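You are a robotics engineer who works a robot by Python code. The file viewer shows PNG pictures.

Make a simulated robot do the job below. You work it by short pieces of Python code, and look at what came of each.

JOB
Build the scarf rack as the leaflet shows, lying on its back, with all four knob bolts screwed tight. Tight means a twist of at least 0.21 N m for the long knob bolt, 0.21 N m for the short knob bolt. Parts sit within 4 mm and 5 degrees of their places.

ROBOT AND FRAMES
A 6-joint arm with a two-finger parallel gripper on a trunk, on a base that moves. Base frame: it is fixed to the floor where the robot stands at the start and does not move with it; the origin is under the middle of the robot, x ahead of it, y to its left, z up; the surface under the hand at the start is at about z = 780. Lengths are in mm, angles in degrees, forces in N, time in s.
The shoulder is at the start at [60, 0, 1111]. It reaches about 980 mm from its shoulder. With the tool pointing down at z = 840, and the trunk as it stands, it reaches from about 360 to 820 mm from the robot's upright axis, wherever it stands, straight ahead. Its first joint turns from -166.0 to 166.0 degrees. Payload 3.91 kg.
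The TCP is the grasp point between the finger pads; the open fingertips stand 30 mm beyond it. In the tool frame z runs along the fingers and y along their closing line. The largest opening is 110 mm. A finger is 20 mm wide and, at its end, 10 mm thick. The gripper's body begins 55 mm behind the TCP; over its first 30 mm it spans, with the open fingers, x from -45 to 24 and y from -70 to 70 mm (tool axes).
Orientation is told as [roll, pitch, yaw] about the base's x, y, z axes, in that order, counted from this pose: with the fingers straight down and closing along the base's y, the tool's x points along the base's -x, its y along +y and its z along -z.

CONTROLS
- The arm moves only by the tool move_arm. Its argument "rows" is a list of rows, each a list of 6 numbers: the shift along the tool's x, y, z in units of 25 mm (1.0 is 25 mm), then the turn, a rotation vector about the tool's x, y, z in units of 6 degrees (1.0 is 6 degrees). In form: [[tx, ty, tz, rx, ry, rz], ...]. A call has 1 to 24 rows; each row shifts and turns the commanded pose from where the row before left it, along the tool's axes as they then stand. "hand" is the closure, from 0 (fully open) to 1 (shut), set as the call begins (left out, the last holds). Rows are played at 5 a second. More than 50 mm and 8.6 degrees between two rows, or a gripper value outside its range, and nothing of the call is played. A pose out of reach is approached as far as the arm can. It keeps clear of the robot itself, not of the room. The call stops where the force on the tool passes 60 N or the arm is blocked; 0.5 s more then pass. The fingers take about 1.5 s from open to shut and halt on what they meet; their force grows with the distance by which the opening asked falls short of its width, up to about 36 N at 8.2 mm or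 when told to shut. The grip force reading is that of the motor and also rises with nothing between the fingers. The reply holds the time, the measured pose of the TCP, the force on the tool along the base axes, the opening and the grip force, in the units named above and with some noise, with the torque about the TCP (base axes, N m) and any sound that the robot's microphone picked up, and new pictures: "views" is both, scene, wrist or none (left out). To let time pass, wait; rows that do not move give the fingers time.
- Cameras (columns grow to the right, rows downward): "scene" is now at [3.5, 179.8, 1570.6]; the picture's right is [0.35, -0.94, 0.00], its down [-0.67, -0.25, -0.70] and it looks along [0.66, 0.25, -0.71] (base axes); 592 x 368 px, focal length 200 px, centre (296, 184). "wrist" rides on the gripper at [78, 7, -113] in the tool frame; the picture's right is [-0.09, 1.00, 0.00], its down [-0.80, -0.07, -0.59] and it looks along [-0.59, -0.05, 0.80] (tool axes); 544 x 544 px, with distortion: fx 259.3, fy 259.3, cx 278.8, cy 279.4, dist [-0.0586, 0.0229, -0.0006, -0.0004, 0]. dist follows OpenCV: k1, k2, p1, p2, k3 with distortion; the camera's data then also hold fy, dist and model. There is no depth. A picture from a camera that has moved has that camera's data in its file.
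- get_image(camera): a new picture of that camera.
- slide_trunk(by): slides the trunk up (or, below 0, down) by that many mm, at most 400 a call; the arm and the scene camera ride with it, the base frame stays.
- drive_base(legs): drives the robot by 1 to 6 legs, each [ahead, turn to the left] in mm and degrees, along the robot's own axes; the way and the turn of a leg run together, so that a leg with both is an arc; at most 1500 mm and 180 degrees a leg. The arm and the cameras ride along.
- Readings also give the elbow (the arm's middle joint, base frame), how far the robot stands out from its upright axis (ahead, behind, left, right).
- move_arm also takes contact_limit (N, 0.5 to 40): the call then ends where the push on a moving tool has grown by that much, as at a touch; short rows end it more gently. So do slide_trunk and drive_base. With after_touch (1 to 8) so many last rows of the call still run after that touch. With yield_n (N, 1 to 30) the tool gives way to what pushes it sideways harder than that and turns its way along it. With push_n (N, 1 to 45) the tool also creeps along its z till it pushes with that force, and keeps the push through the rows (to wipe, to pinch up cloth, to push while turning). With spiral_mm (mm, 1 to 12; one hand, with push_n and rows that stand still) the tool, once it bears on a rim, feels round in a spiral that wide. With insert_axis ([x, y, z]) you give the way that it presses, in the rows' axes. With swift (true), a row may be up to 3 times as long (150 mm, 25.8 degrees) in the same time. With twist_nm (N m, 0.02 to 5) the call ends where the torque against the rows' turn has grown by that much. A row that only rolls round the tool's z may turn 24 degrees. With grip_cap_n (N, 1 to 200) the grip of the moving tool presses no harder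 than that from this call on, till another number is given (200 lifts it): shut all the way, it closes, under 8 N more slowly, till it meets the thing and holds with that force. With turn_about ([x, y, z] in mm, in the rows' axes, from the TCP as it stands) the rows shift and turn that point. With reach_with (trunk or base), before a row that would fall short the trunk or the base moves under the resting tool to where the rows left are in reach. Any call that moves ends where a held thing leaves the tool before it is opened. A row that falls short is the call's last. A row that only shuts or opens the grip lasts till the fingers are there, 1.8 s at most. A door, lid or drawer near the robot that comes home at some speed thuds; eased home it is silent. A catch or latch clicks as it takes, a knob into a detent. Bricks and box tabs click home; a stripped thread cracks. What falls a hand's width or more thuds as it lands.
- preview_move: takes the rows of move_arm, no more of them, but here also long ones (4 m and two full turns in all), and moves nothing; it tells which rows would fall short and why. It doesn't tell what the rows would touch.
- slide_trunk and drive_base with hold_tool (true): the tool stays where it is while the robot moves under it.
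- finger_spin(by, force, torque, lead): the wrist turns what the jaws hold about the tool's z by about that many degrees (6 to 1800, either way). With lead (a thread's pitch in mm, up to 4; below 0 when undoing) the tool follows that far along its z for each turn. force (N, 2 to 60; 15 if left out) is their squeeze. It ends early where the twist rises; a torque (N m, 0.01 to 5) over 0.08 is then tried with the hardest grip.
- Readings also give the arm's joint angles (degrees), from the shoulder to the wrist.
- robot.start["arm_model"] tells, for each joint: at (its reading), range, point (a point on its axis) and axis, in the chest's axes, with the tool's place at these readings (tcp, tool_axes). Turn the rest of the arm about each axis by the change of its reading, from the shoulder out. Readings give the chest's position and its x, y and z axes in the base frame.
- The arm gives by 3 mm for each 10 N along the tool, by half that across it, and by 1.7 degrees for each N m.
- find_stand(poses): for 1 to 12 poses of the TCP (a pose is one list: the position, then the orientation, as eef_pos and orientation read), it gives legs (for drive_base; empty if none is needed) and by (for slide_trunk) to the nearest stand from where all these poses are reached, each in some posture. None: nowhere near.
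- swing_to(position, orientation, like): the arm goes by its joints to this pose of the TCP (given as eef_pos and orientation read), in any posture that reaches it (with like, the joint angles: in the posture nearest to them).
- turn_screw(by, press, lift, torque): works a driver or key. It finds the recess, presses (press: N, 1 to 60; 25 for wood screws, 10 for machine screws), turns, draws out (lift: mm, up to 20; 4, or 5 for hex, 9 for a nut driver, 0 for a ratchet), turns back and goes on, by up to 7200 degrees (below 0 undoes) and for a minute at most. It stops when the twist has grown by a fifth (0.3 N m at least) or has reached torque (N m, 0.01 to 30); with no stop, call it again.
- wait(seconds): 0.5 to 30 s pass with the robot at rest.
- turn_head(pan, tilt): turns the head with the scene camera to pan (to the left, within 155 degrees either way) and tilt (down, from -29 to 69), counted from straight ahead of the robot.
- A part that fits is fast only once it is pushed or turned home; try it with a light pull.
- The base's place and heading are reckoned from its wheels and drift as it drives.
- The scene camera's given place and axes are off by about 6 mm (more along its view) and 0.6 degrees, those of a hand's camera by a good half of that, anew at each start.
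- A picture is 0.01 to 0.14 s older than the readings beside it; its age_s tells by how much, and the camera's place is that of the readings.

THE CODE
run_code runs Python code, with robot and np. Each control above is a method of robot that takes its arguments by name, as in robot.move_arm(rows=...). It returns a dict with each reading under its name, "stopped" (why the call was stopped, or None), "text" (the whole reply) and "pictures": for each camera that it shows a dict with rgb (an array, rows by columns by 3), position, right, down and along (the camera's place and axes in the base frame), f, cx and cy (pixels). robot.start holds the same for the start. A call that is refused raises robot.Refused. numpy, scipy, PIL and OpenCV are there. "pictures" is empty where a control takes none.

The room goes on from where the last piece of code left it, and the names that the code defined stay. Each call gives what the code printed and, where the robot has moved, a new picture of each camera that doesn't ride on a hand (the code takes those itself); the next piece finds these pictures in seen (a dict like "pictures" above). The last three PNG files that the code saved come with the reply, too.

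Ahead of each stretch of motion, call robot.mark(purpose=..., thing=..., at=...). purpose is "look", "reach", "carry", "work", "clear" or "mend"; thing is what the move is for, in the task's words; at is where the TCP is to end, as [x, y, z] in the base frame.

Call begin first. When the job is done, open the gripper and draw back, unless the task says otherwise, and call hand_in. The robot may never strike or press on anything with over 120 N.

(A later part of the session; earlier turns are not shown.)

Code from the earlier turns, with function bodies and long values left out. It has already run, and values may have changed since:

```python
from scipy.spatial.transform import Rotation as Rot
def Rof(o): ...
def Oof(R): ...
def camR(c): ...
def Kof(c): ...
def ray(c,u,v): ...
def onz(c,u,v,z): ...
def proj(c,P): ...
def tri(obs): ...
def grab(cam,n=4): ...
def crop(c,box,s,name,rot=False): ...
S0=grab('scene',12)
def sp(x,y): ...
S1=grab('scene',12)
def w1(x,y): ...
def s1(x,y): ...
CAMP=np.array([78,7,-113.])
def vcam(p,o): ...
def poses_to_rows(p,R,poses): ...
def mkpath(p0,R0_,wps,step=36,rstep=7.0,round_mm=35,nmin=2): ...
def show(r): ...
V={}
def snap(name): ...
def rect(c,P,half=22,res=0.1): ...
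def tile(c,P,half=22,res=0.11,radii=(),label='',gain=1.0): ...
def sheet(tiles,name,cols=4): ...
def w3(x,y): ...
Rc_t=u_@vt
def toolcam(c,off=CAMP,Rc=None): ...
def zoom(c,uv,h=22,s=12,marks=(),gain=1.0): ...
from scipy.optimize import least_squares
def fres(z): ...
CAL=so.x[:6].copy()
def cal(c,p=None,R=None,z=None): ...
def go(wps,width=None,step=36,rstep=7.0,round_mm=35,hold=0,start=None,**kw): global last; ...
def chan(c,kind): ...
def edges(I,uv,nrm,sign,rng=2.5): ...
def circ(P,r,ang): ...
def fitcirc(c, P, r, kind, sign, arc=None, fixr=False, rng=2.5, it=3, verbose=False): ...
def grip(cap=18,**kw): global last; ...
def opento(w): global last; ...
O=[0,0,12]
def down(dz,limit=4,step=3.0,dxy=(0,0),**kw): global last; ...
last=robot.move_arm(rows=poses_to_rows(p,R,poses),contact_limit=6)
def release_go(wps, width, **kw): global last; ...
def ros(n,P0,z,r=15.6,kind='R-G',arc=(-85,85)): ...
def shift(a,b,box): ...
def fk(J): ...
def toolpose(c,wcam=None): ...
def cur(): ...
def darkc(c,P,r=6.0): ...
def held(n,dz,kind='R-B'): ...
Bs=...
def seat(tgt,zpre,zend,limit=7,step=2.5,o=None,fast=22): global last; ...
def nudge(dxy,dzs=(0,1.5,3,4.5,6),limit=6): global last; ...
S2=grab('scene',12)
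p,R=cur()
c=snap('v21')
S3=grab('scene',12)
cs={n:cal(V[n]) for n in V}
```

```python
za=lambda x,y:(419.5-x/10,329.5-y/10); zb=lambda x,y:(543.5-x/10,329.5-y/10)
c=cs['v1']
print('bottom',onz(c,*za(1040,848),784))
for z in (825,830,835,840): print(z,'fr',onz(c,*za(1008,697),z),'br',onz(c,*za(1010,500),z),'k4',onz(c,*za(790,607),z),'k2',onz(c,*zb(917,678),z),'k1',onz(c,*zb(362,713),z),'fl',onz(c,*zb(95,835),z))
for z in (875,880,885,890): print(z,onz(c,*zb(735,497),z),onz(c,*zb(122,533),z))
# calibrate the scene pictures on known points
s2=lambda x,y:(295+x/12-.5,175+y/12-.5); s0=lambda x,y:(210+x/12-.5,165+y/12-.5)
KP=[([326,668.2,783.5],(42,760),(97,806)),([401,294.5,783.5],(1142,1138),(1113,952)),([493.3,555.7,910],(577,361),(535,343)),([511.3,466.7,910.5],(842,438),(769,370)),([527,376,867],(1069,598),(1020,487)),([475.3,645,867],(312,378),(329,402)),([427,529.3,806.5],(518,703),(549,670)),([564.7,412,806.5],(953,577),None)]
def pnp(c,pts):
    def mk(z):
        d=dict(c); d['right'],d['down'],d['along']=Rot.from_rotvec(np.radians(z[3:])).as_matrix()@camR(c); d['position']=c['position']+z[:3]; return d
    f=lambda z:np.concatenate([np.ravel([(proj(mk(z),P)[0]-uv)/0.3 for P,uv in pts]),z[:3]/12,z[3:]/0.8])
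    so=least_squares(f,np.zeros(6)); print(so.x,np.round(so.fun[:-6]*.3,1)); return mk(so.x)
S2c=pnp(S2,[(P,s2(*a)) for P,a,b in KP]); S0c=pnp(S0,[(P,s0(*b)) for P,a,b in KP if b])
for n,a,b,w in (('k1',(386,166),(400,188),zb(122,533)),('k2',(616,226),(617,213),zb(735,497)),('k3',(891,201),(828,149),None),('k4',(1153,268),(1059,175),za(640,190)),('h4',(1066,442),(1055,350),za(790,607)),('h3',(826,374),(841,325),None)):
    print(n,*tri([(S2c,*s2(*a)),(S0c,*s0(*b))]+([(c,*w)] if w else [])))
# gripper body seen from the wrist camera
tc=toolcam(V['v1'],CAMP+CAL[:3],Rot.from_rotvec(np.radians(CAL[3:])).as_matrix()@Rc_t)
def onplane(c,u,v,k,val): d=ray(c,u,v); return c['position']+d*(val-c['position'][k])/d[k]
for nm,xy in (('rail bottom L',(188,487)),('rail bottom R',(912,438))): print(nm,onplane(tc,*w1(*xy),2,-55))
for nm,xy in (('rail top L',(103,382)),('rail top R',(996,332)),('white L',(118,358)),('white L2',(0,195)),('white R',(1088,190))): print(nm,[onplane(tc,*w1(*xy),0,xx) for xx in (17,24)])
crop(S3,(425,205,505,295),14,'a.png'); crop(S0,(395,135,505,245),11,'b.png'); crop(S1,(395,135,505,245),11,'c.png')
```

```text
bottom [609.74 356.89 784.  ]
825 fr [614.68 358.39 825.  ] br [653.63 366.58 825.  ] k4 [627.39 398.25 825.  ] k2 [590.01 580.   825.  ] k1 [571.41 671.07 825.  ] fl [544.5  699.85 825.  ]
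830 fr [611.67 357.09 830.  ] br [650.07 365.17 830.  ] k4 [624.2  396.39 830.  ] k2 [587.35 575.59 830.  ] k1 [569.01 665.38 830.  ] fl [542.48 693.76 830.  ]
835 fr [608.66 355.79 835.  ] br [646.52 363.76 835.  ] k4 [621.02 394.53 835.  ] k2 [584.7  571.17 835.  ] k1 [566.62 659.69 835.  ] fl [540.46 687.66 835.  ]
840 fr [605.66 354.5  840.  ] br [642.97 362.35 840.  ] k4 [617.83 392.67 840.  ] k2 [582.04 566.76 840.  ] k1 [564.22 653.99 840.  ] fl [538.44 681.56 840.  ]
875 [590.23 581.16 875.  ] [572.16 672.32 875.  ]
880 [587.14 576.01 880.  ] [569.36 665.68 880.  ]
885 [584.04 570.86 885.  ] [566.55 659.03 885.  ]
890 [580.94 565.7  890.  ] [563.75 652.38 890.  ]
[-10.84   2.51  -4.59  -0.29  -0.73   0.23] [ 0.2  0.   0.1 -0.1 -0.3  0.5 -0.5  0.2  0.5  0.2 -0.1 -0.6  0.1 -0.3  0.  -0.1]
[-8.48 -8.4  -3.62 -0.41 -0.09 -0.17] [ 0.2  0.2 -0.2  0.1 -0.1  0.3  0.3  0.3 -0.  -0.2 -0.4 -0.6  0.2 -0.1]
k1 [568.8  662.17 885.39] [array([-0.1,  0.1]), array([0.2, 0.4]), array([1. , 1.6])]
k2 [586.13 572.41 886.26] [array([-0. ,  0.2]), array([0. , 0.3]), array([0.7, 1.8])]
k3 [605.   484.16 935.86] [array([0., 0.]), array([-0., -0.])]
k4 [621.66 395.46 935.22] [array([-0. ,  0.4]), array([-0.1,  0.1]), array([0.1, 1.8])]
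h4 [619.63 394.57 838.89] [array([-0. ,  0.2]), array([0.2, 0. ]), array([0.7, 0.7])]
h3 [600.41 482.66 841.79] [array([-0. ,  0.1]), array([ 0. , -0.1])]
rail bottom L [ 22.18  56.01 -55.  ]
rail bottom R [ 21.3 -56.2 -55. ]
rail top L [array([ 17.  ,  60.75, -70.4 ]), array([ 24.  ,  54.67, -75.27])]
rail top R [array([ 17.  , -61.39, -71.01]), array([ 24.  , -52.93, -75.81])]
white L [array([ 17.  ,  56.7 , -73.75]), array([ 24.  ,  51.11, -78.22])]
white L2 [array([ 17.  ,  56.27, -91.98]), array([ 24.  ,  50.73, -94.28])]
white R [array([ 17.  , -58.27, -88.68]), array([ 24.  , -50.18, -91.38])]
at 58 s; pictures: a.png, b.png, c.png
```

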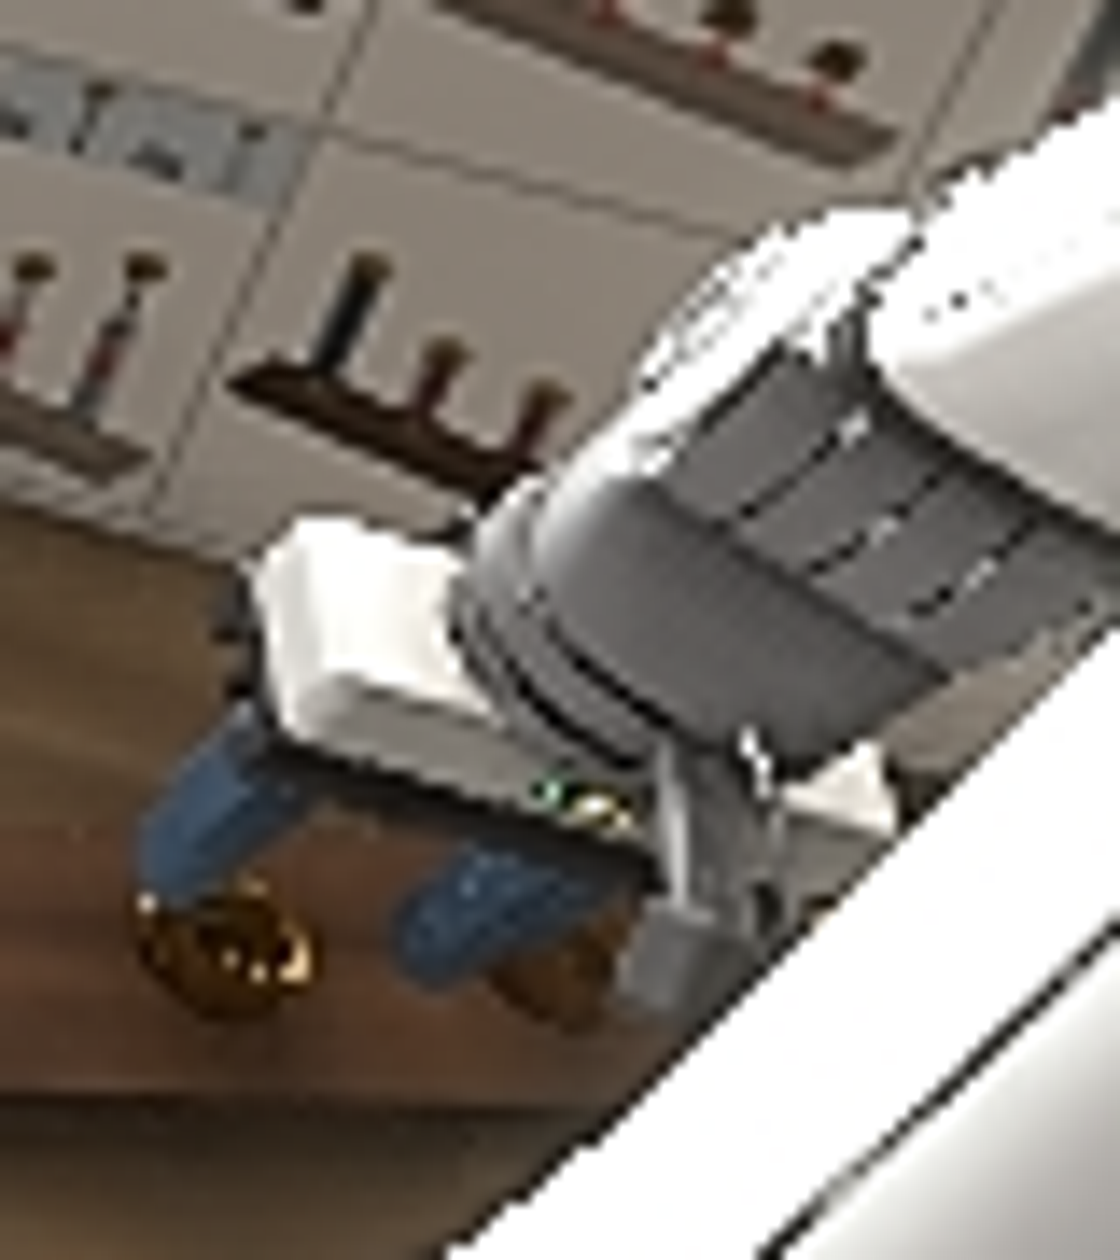

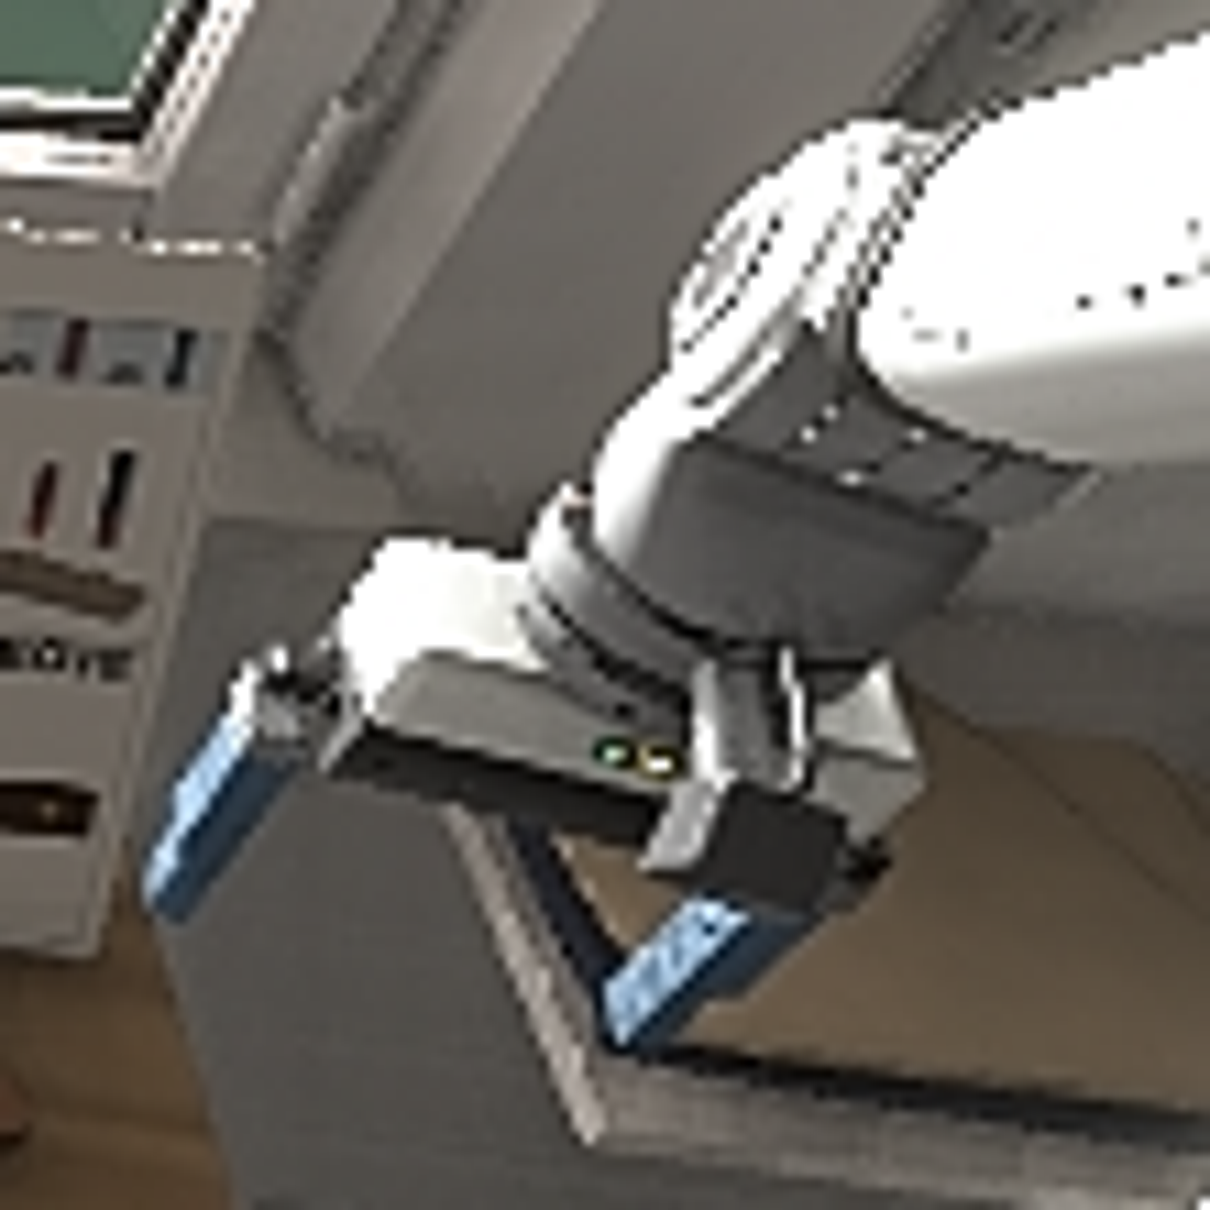

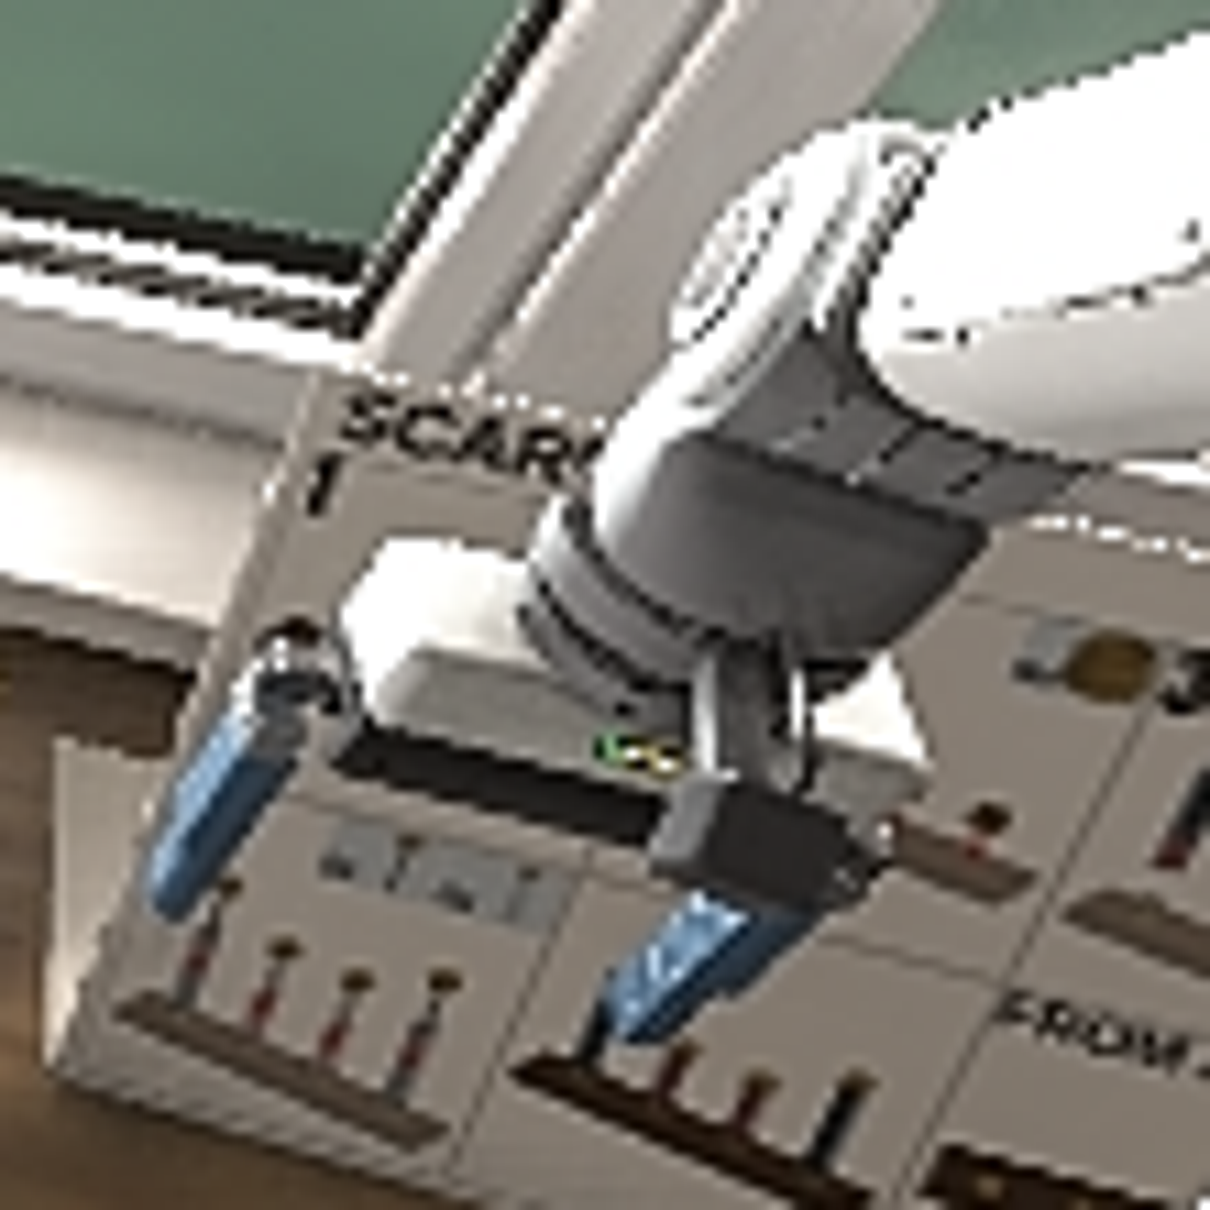

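```python
def boxpts(x,y,z,d=4):
    g=[np.linspace(a,b,max(2,int(abs(b-a)/d)+1)) for a,b in (x,y,z)]
    P=np.stack(np.meshgrid(*g,indexing='ij'),-1); m=np.ones(P.shape[:3],bool); m[1:-1,1:-1,1:-1]=False; return P[m]
def handpts(w,prot=57):
    h=w/2+1; L={}
    L['finger']=np.vstack([boxpts((-10,10),(s*h,s*(h+10)),(10,30)) for s in(1,-1)]+[boxpts((-11,11),(s*h,s*(h+17)),(-55,10)) for s in(1,-1)])
    L['body']=boxpts((-24,24),(-57,57),(-108,-55))
    L['prot']=boxpts((-45,-24),(-prot,prot),(-140,-55))
    a=np.radians(np.arange(0,360,8)); L['wrist']=np.array([[40*np.cos(t),40*np.sin(t),z] for t in a for z in np.arange(-250,-107,6)])
    L['cam']=np.vstack([boxpts((60,102),(-20,34),(-140,-98)),boxpts((24,70),(-10,24),(-150,-120))])
    return L
def dcyl(P,c,r,z0,z1):
    a=np.hypot(P[:,0]-c[0],P[:,1]-c[1])-r; b=np.maximum(P[:,2]-z1,z0-P[:,2])
    return np.where((a<0)&(b<0),np.maximum(a,b),np.hypot(np.maximum(a,0),np.maximum(b,0)))
def dsph(P,c,r): return np.linalg.norm(P-c,axis=1)-r
ea=np.array([np.cos(np.radians(11.7)),np.sin(np.radians(11.7))]); eb=np.array([-ea[1],ea[0]])
def dhold(P):
    d=P[:,:2]-[609.5,356.5]; q=np.stack([np.maximum(-(d@ea),d@ea-39),np.maximum(-(d@eb),d@eb-340),P[:,2]-834.5],1)
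    return np.linalg.norm(np.maximum(q,0),axis=1)+np.minimum(q.max(1),0)
K=dict(k1=np.array([567.5,661,885.]),k2=np.array([585.5,572,885.]),k3=np.array([603.5,483.5,935.]),k4=np.array([622,395.3,935.]))
SL=dict(p1=np.array([475.3,645.3,867]),s1=np.array([493.3,555.7,910.5]),s2=np.array([511.3,466.7,910.5]),p2=np.array([527.5,376.2,867]))
OBS={'holder':dhold}
for n,k in K.items(): OBS[n]=(lambda P,k=k:np.minimum(dsph(P,k,16.5),dcyl(P,k,4,830,k[2])))
for n,k in SL.items(): OBS[n]=(lambda P,k=k:dcyl(P,k,11.7,780,k[2]))
def clear(p,R,H,skip=(),verbose=False):
    out=[]
    for hn,Q in H.items():
        P=p+Q@R.T
        for on,f in OBS.items():
            if on not in skip: out.append((float(f(P).min()),hn,on))
    out.sort(); return out[:5] if verbose else out[0][0]
r4=np.array([564.7,412,0])
H=handpts(48)
def r4pose(yaw,lean,xo=0):
    R=Rof([0,-lean,yaw]); g=r4+[0,0,798.5]   # point on the cup's axis, 7 mm above the fingertips
    return g-R@np.array([xo,0,23]),R
res=[]
for yaw in range(-40,61,5):
    for lean in range(0,26,4):
        res.append((clear(*r4pose(yaw,lean),H),yaw,lean))
res.sort(reverse=True)
for d,yaw,lean in res[:8]: print(round(d,1),yaw,lean,[(round(a,1),b,c) for a,b,c in clear(*r4pose(yaw,lean),H,verbose=True)])
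```

```text
2.9 -10 4 [(2.9, 'finger', 'p2'), (3.7, 'prot', 'k3'), (4.6, 'cam', 's2'), (6.8, 'body', 'k3'), (7.3, 'prot', 'k4')]
2.8 35 12 [(2.8, 'body', 'p2'), (3.5, 'prot', 'k4'), (6.7, 'body', 's2'), (8.4, 'finger', 'holder'), (10.8, 'prot', 's2')]
2.8 30 12 [(2.8, 'body', 'p2'), (5.4, 'body', 's2'), (7.4, 'prot', 'k4'), (11.0, 'finger', 'holder'), (14.2, 'prot', 's2')]
2.8 25 12 [(2.8, 'body', 'p2'), (3.4, 'body', 's2'), (10.9, 'prot', 'k4'), (12.6, 'finger', 'p2'), (13.6, 'finger', 'holder')]
2.1 0 8 [(2.1, 'body', 's2'), (2.6, 'prot', 'k3'), (5.0, 'finger', 'p2'), (5.4, 'body', 'p2'), (14.2, 'prot', 'k4')]
2.1 25 8 [(2.1, 'prot', 'k4'), (3.4, 'body', 's2'), (6.0, 'body', 'p2'), (14.0, 'finger', 'holder'), (17.5, 'finger', 'p2')]
1.7 -5 8 [(1.7, 'finger', 'p2'), (2.1, 'prot', 'k3'), (5.4, 'body', 'p2'), (6.4, 'body', 's2'), (11.8, 'finger', 'holder')]
1.2 -5 4 [(1.2, 'prot', 'k3'), (6.4, 'finger', 'p2'), (6.5, 'prot', 'k4'), (7.6, 'body', 'p2'), (8.5, 'cam', 's2')]
at 58 s; pictures: none, as the robot has not moved
```

```python
H=handpts(46)
def r4pose(yaw,lean,roll=0,xo=0,zg=800.5):
    R=Rof([roll,-lean,yaw]); g=r4+[0,0,zg]   # point on the cup's axis, 7 mm above the fingertips
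    return g-R@np.array([xo,0,23]),R
from scipy.optimize import minimize
res=[]
for yaw in list(range(-170,181,10)):
    for lean in (-20,-10,0,6,12,20):
        for roll in (-10,0,10):
            res.append((clear(*r4pose(yaw,lean,roll),H),yaw,lean,roll))
res.sort(reverse=True)
for d,yaw,lean,roll in res[:8]: print(round(d,1),yaw,lean,roll,[(round(a,1),b,c) for a,b,c in clear(*r4pose(yaw,lean,roll),H,verbose=True)])
for rl in (0,4,6,8,10):
  for xo in (0,4):
    best=max((clear(*r4pose(yaw,lean,rl,xo),H),yaw,lean) for yaw in range(0,41,4) for lean in range(2,17,2))
    print(rl,xo,np.round(best,1),[(round(a,1),b,c) for a,b,c in clear(*r4pose(best[1],best[2],rl,xo),H,verbose=True)])
```

```text
4.8 30 12 0 [(4.8, 'body', 'p2'), (5.4, 'body', 's2'), (6.9, 'prot', 'k4'), (11.3, 'finger', 'holder'), (14.5, 'prot', 's2')]
3.9 10 6 10 [(3.9, 'body', 'p2'), (5.8, 'prot', 'k4'), (11.2, 'body', 's2'), (11.2, 'wrist', 'k4'), (14.2, 'finger', 'p2')]
3.0 30 12 10 [(3.0, 'body', 'p2'), (6.9, 'prot', 'k4'), (10.1, 'finger', 'holder'), (15.8, 'wrist', 'k4'), (19.8, 'body', 's2')]
1.8 0 6 10 [(1.8, 'body', 'p2'), (7.4, 'finger', 'p2'), (9.7, 'prot', 'k4'), (12.1, 'body', 's2'), (15.4, 'wrist', 'k4')]
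1.2 -150 0 0 [(1.2, 'body', 'k4'), (3.2, 'wrist', 'k4'), (4.3, 'cam', 'k4'), (5.4, 'body', 's2'), (6.1, 'cam', 'k3')]
1.0 20 12 0 [(1.0, 'body', 's2'), (4.8, 'body', 'p2'), (10.2, 'finger', 'p2'), (13.6, 'prot', 'k4'), (16.6, 'finger', 'holder')]
0.9 20 12 10 [(0.9, 'body', 'p2'), (13.6, 'prot', 'k4'), (15.3, 'finger', 'p2'), (15.4, 'body', 's2'), (15.6, 'finger', 'holder')]
0.9 -10 6 0 [(0.9, 'finger', 'p2'), (3.7, 'prot', 'k3'), (5.1, 'cam', 's2'), (8.6, 'finger', 'holder'), (8.6, 'body', 'p2')]
0 0 [ 4.8 32.  12. ] [(4.8, 'body', 'p2'), (5.4, 'prot', 'k4'), (6.0, 'body', 's2'), (10.3, 'finger', 'holder'), (13.1, 'prot', 's2')]
0 4 [ 4.4 32.  14. ] [(4.4, 'body', 'p2'), (5.7, 'prot', 'k4'), (6.0, 'body', 's2'), (6.5, 'finger', 'holder'), (13.2, 'prot', 's2')]
4 0 [5.6 0.  6. ] [(5.6, 'body', 'p2'), (6.8, 'body', 's2'), (7.6, 'finger', 'p2'), (8.2, 'prot', 'k3'), (9.6, 'prot', 'k4')]
4 4 [5.6 0.  6. ] [(5.6, 'prot', 'k4'), (6.3, 'body', 'p2'), (7.2, 'prot', 'k3'), (10.7, 'body', 's2'), (11.5, 'finger', 'holder')]
6 0 [5.2 8.  6. ] [(5.2, 'body', 'p2'), (6.5, 'body', 's2'), (6.7, 'prot', 'k4'), (11.0, 'prot', 'k3'), (12.2, 'finger', 'p2')]
6 4 [ 5.4 12.   8. ] [(5.4, 'prot', 'k4'), (5.7, 'body', 'p2'), (6.9, 'body', 's2'), (11.7, 'prot', 'k3'), (12.8, 'wrist', 'k4')]
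8 0 [ 4.9 12.   6. ] [(4.9, 'prot', 'k4'), (5.1, 'body', 'p2'), (9.0, 'body', 's2'), (11.1, 'wrist', 'k4'), (14.4, 'prot', 'k3')]
8 4 [ 5.2 20.  10. ] [(5.2, 'body', 'p2'), (5.3, 'prot', 'k4'), (12.2, 'finger', 'holder'), (12.4, 'body', 's2'), (13.5, 'wrist', 'k4')]
10 0 [ 4.7 20.   8. ] [(4.7, 'body', 'p2'), (4.9, 'prot', 'k4'), (11.5, 'wrist', 'k4'), (15.4, 'body', 's2'), (16.4, 'finger', 'holder')]
10 4 [ 5.1 20.  10. ] [(5.1, 'body', 'p2'), (5.4, 'prot', 'k4'), (12.1, 'finger', 'holder'), (12.3, 'wrist', 'k4'), (15.4, 'body', 's2')]
at 58 s; pictures: none, as the robot has not moved
```

```python
def allclear(p,R,H):
    out={}
    for hn,Q in H.items():
        P=p+Q@R.T
        for on in ('s2','p2','k3','k4','holder'): out[hn,on]=float(OBS[on](P).min())
    return out
def score(z):
    o=allclear(*r4pose(z[0],z[1],z[2],z[3],802),H)
    v=np.array([d+(2 if h=='prot' else 0)-(1.5 if n=='s2' else 0) for (h,n),d in o.items()])
    return np.log(np.exp(-v).sum())+0.02*z[2]**2+0.04*z[3]**2
for z0 in ([2,6,4,2],[30,12,1,0],[-5,5,0,2]):
    so=minimize(score,z0,method='Nelder-Mead',options=dict(xatol=.2,fatol=.02,initial_simplex=np.array(z0)+np.vstack([np.zeros(4),np.diag([4,2,2,2.])])))
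    p,R=r4pose(*so.x,802); print(so.x,so.fun,p,[(round(a,1),b,c) for a,b,c in clear(p,R,H,verbose=True)])
    for nm,d in (('axis',-R[:,2]),('vert',np.array([0,0,1.])),('half',np.array([0,0,.5])-R[:,2]/2)):
        print('   ',nm,[round(clear(p+d*s,R,H),1) for s in range(0,161,10)])
```

```text
[-2.43  5.88  3.43  2.67] -6.615453696015913 [564.94 410.61 825.11] [(7.2, 'prot', 'k4'), (7.2, 'prot', 'k3'), (7.8, 'body', 'p2'), (8.9, 'finger', 'p2'), (11.2, 'finger', 'holder')]
    axis [7.2, 7.2, 7.2, 7.2, 7.2, 7.2, 9.6, 10.0, 10.5, 16.9, 25.7, 31.6, 33.1, 35.5, 40.3, 45.7, 49.4]
    vert [7.2, 6.1, 5.1, 4.1, 3.1, 2.1, 4.0, 9.8, 17.6, 23.5, 25.6, 24.6, 24.3, 26.3, 28.5, 30.0, 33.1]
    half [7.2, 6.7, 6.1, 5.6, 5.1, 4.6, 6.7, 12.4, 14.4, 19.8, 27.9, 30.6, 30.8, 33.0, 35.8, 37.8, 41.4]
[27.92 10.68  3.2  -0.07] -5.68962728388349 [561.48 408.84 824.55] [(5.4, 'prot', 'k4'), (6.4, 'body', 'p2'), (9.1, 'body', 's2'), (12.3, 'finger', 'holder'), (17.7, 'finger', 'p2')]
    axis [5.4, 5.4, 5.4, 5.4, 5.4, 5.6, 9.0, 15.3, 18.5, 21.4, 27.4, 31.1, 34.3, 37.3, 40.9, 43.1, 46.9]
    vert [5.4, 3.5, 1.6, -0.2, -2.1, -3.8, -0.4, 7.1, 15.9, 22.3, 20.8, 18.9, 17.6, 17.1, 15.9, 17.5, 21.6]
    half [5.4, 4.4, 3.5, 2.6, 1.6, 0.9, 4.0, 10.7, 18.9, 23.9, 24.5, 28.0, 28.7, 28.4, 28.1, 29.8, 33.4]
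[-2.31  4.68  3.39  0.74] -6.851836234924453 [563.51 410.69 824.94] [(6.5, 'prot', 'k4'), (7.1, 'prot', 'k3'), (8.3, 'body', 'p2'), (8.5, 'finger', 'p2'), (11.8, 'body', 's2')]
    axis [6.5, 6.4, 6.5, 6.4, 6.4, 6.4, 8.3, 9.5, 10.3, 17.0, 25.9, 32.1, 33.5, 36.1, 41.0, 44.9, 48.5]
    vert [6.5, 5.5, 4.8, 3.9, 3.2, 2.3, 3.8, 9.3, 16.6, 22.0, 26.5, 25.5, 25.2, 27.1, 29.5, 31.2, 34.8]
    half [6.5, 6.0, 5.6, 5.1, 4.8, 4.3, 6.0, 11.3, 13.3, 19.2, 27.5, 30.9, 31.0, 33.1, 36.1, 38.0, 41.5]
at 58 s; pictures: none, as the robot has not moved
```

```python
G4,R4=r4pose(-2.4,5.6,3.4,2.0,802); ax4=-R4[:,2]; print(G4,Oof(R4))
def pathclear(wps,H,skip=(),step=36,**kw):
    p,R=cur(); return [round(clear(q,Q,H,skip),0) for q,Q in mkpath(p,R,wps,step,**kw)]
wps=[([500,230,960],[1,-2,7]),(G4+ax4*140+[-5,-20,0],R4),(G4+ax4*100,R4)]
pc=pathclear(wps,H); print(pc); assert min(pc)>18
robot.mark(purpose='reach',thing='rosette',at=[float(v) for v in G4])
go(wps,width=46,step=36)
c=snap('v22'); cs['v22']=cal(c); crop(c,(0,0,544,544),2,'b.png',True)
sheet([tile(cs['v22'],[564.7,412,806.5],26,0.1,(15.6,12.5),'r4',1.4),tile(cs['v22'],SL['p2'],26,0.1,(11.3,4.5),'p2',1.4),tile(cs['v22'],SL['s2'],26,0.1,(11.3,4.5),'s2',1.4)],'a.png',3)
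```

```text
[564.39 410.65 825.05] [ 3.4 -5.6 -2.4]
[169.0, 158.0, 140.0, 122.0, 102.0, 81.0, 68.0, 59.0, 48.0, 35.0, 26.0]
t 60.7 pos [556.3, 406.1, 923.7] ori [3.2, -5.6, -2.1] F [0.7, 0.4, -0.1] T [0.01, 0.0, 0.01] w 45.6 gf 0.1 stop None J [-1.4, 36.6, 0.0, 108.6, 3.4, 28.6, 12.3]
    ["joints allow a turn about the tool's z of: [160.0, -180.0]"]
   at [554.96 406.73 923.64] [ 3.25 -5.55 -2.09] err [ 0.54  1.6  -0.75]
v22 cam in tool [  80.24    8.1  -113.2 ]
at 61 s; pictures: scene, b.png, a.png
```

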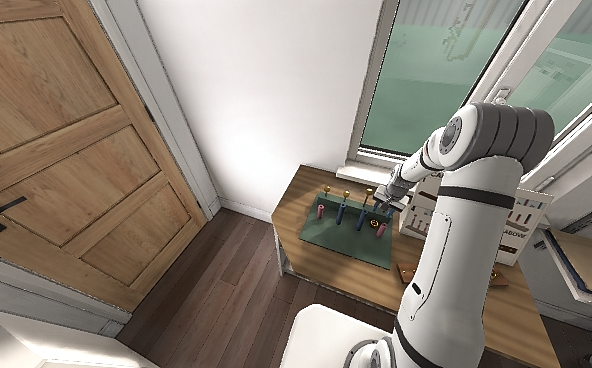

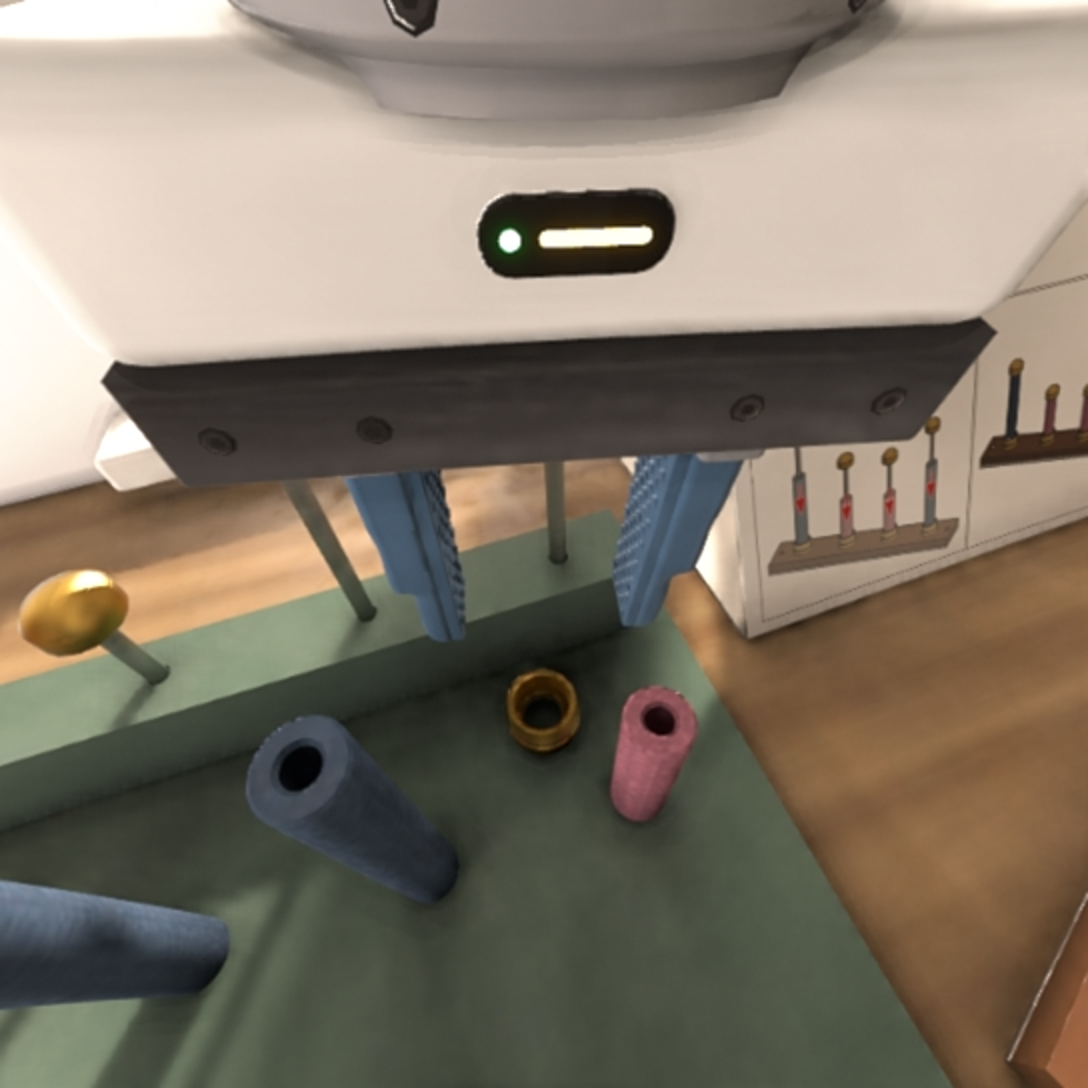

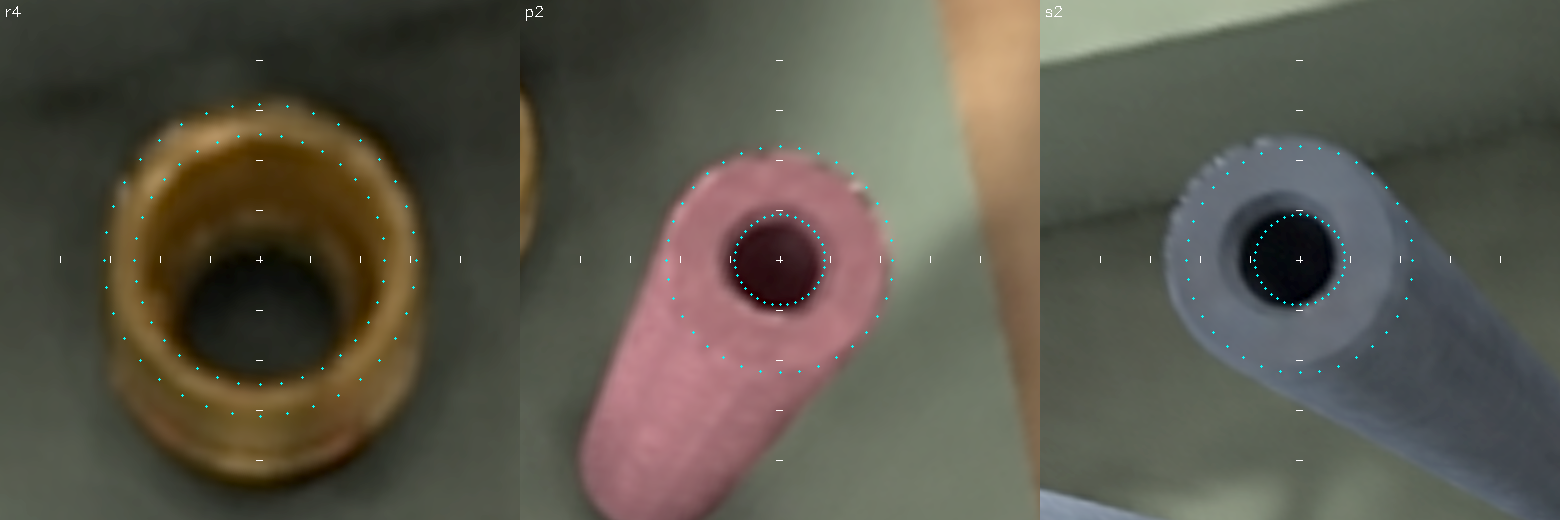

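```python
c=cs['v22']
for n,xy in (('h4',(558,556)),('h3',(366,613)),('h2',(157,673))): print(n,onz(c,*w1(*xy),834))
print('h4',*tri([(c,*w1(558,556)),(cs['v1'],*za(790,607))])); print('h2',*tri([(c,*w1(157,673)),(cs['v1'],*zb(917,678))]))
print('k2',*tri([(c,*w1(74,612)),(cs['v1'],*zb(735,497))]))
for n,xy,k in (('k4',(554,463),'k4'),('k3',(295,482),'k3')):
    d=ray(c,*w1(*xy)); t=((K[k][:2]-c['position'][:2])@d[:2])/(d[:2]@d[:2]); print(n,c['position']+t*d)
print('s2',*tri([(c,*proj(c,[512,468.5,910.5])[0]),(cs['v1'],*w1(213,618))]))
print('p2',*tri([(c,*proj(c,[527.5,376.5,867])[0]),(cs['v1'],*w1(388,645)),(cs['v2'],*w3(735,96)),(cs['v16'],*w1(963,408))]))
go([(G4+ax4*58,R4)],step=22)
c=snap('v23'); cs['v23']=cal(c); crop(c,(0,0,544,544),2,'b.png',True)
print([(round(a,1),b,c) for a,b,c in clear(*cur(),H,verbose=True)])
S4=grab('scene',8); crop(S4,(335,150,435,260),10,'a.png')
```

```text
h4 [623.15 394.81 834.  ]
h3 [604.89 485.22 834.  ]
h2 [587.5  575.77 834.  ]
h4 [621.63 394.79 835.03] [array([-0.2, -0.5]), array([0.1, 0.3])]
h2 [585.96 573.38 834.64] [array([-1.6, -1. ]), array([0.7, 0.7])]
k2 [579.18 564.13 892.78] [array([-1.9,  0.2]), array([0.8, 0.1])]
k4 [621.97 395.01 893.5 ]
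k3 [603.19 484.09 916.29]
s2 [513.78 471.09 905.03] [array([ 0.1, -0.5]), array([-0.1,  0.2])]
p2 [526.99 375.85 867.35] [array([-1.3, -0.4]), array([0.8, 0.8]), array([-0.6, -0.5]), array([ 0.5, -0.5])]
t 61.7 pos [558.7, 407.6, 880.1] ori [3.2, -5.5, -2.1] F [-0.2, -0.4, 0.5] T [-0.01, 0.03, -0.02] w 45.6 gf 0.1 stop None J [-1.4, 41.7, 0.0, 107.9, 3.9, 24.3, 11.7]
    ["joints allow a turn about the tool's z of: [160.0, -180.0]"]
   at [557.62 407.68 880.58] [ 3.17 -5.48 -2.06] err [-0.98  0.23 -2.09]
v23 cam in tool [  79.76    8.06 -113.8 ]
[(7.5, 'finger', 'p2'), (8.6, 'prot', 'k3'), (9.0, 'prot', 'k4'), (18.2, 'body', 'k3'), (26.7, 'body', 's2')]
at 62 s; pictures: scene, b.png, a.png
```

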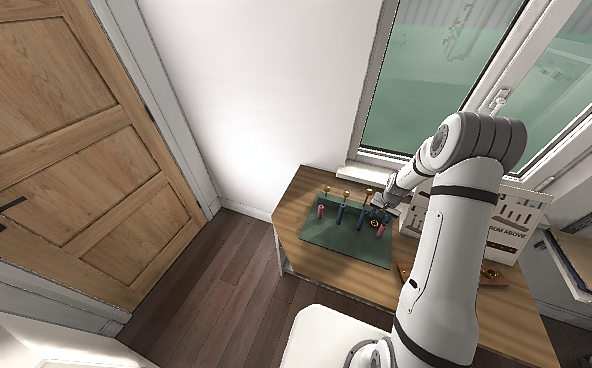

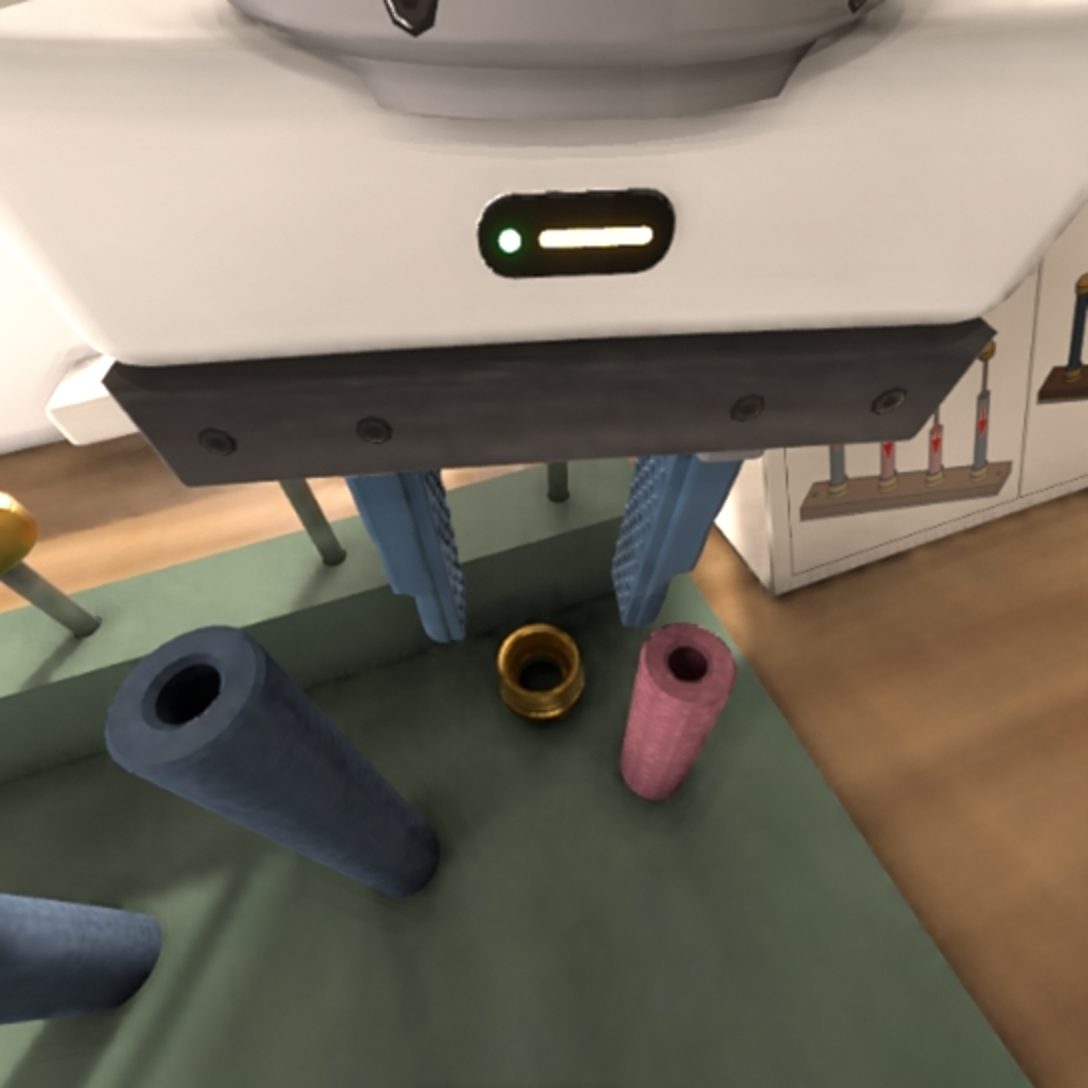

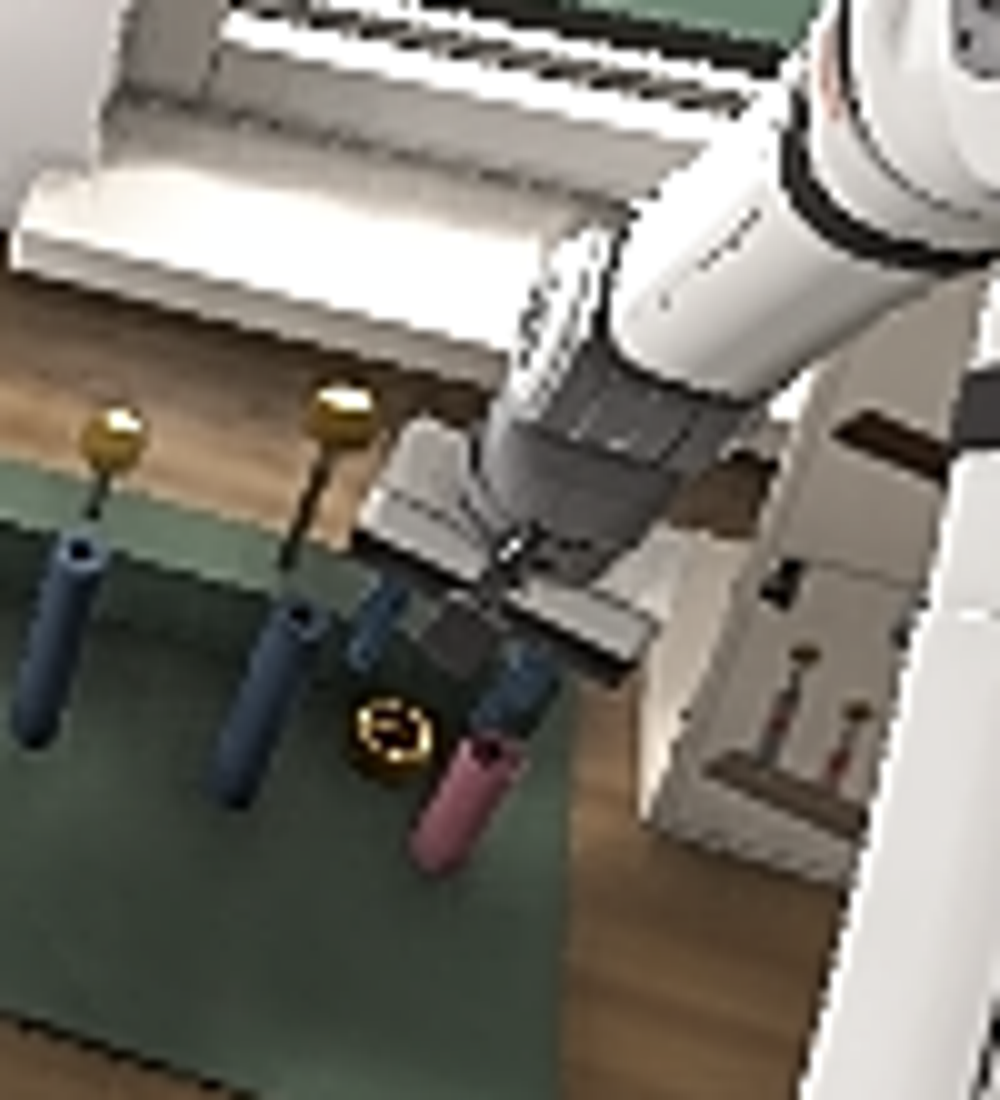

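```python
c=cs['v23']; print(ros('v23',(564.7,412),806.5))
print('s2',*tri([(c,*w1(187,695)),(cs['v22'],*w1(299,766))]))
go([(G4+[0.3,0,0],R4)],step=8,contact_limit=3)
c=snap('v24'); cs['v24']=cal(c); crop(c,(0,0,544,544),2,'b.png',True)
print([(round(a,1),b,c) for a,b,c in clear(*cur(),H,verbose=True)])
```

```text
(array([565.21, 412.  , 806.5 ]), np.float64(15.34), np.float64(0.2))
s2 [510.42 466.93 914.02] [array([-0.6,  0.7]), array([ 0.4, -0.5])]
t 64.4 pos [565.2, 408.9, 826.3] ori [3.5, -6.0, -2.6] F [0.2, 0.8, -0.3] T [0.02, -0.01, -0.01] w 45.6 gf 0.2 stop None J [-1.5, 48.8, 0.0, 105.6, 5.3, 19.0, 10.9]
    ["joints allow a turn about the tool's z of: [160.0, -180.0]"]
   at [564.25 409.94 825.49] [ 3.5  -5.87 -2.6 ] err [-0.45 -0.7   0.45]
v24 cam in tool [  80.1     8.24 -112.5 ]
[(7.8, 'prot', 'k4'), (8.1, 'prot', 'k3'), (8.2, 'body', 'p2'), (8.2, 'finger', 'p2'), (11.1, 'body', 's2')]
at 64 s; pictures: scene, b.png
```

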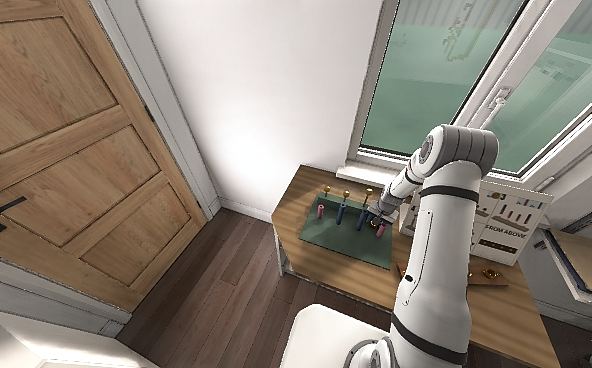

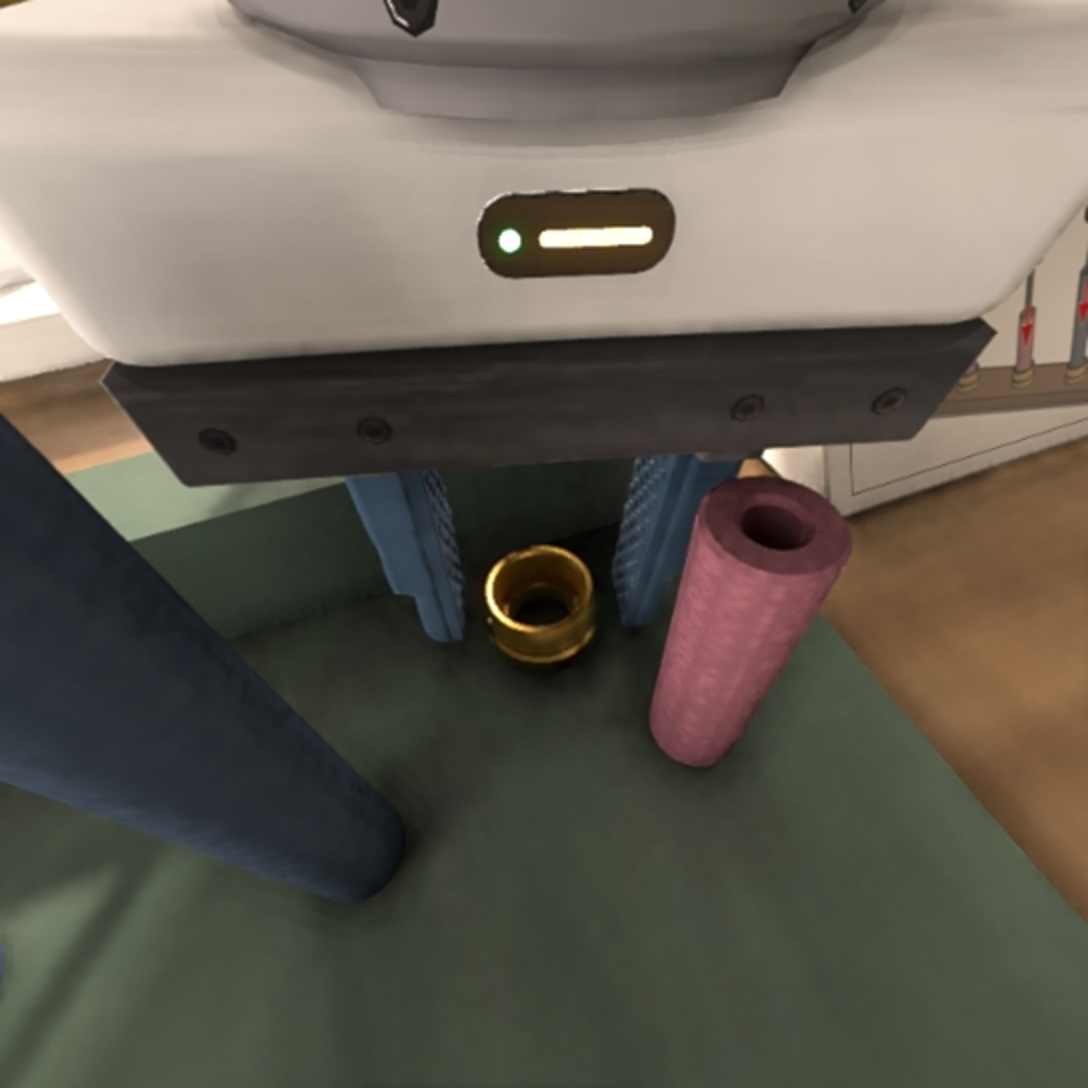

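```python
grip(17)
c=snap('v25'); crop(c,(170,130,390,310),4,'a.png',True); pg,Rg=cur(); print('zg',pg)
assert 30<last['grip_width']<37
B=Bs['b1']; robot.mark(purpose='carry',thing='rosette',at=[float(B[0]),float(B[1]),840])
O4=[0,-5.8,0]
wps=[(G4+ax4*70,R4),(G4+ax4*135,R4),([500,300,960],O4),([B[0],B[1],905],O4)]
pc=pathclear(wps,handpts(35),step=28,round_mm=25); print(pc); assert min(pc)>6
go(wps,step=28,round_mm=25)
c=snap('v26'); crop(c,(0,0,544,330),3,'b.png',True)
cs={n:cal(V[n]) for n in V}
print(darkc(cs['v26'],[*Bs['b1'][:2],804.5]))
```

```text
t 65.9 pos [565.6, 409.0, 826.1] ori [3.4, -5.8, -2.8] F [0.2, 0.2, 0.1] T [-0.03, -0.03, 0.0] w 32.9 gf 17.0 stop None J [-1.5, 48.9, 0.0, 105.5, 5.2, 19.2, 11.0]
    ['mean force: [0.06, 0.08, -0.08]', "joints allow a turn about the tool's z of: [160.0, -180.0]"]
v25 cam in tool [  80.4     7.81 -112.34]
zg [564.31 409.94 825.07]
[8.0, 7.0, 10.0, 19.0, 36.0, 45.0, 58.0, 62.0, 66.0, 72.0, 82.0, 96.0, 114.0, 134.0, 142.0]
t 69.4 pos [432.4, 213.8, 905.5] ori [0.3, -5.7, -0.4] F [-1.3, -0.8, -0.2] T [-0.01, 0.01, 0.01] w 32.8 gf 16.3 stop None J [21.8, 28.3, 0.0, 132.4, 5.1, 13.8, -14.4]
    ["joints allow a turn about the tool's z of: [190.0, -160.0]"]
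   at [432.03 213.83 904.7 ] [ 0.27 -5.69 -0.45] err [-1.77  0.23 -0.3 ]
v26 cam in tool [  79.85    7.35 -111.65]
[432.16 214.49 804.5 ]
at 69 s; pictures: scene, a.png, b.png
```

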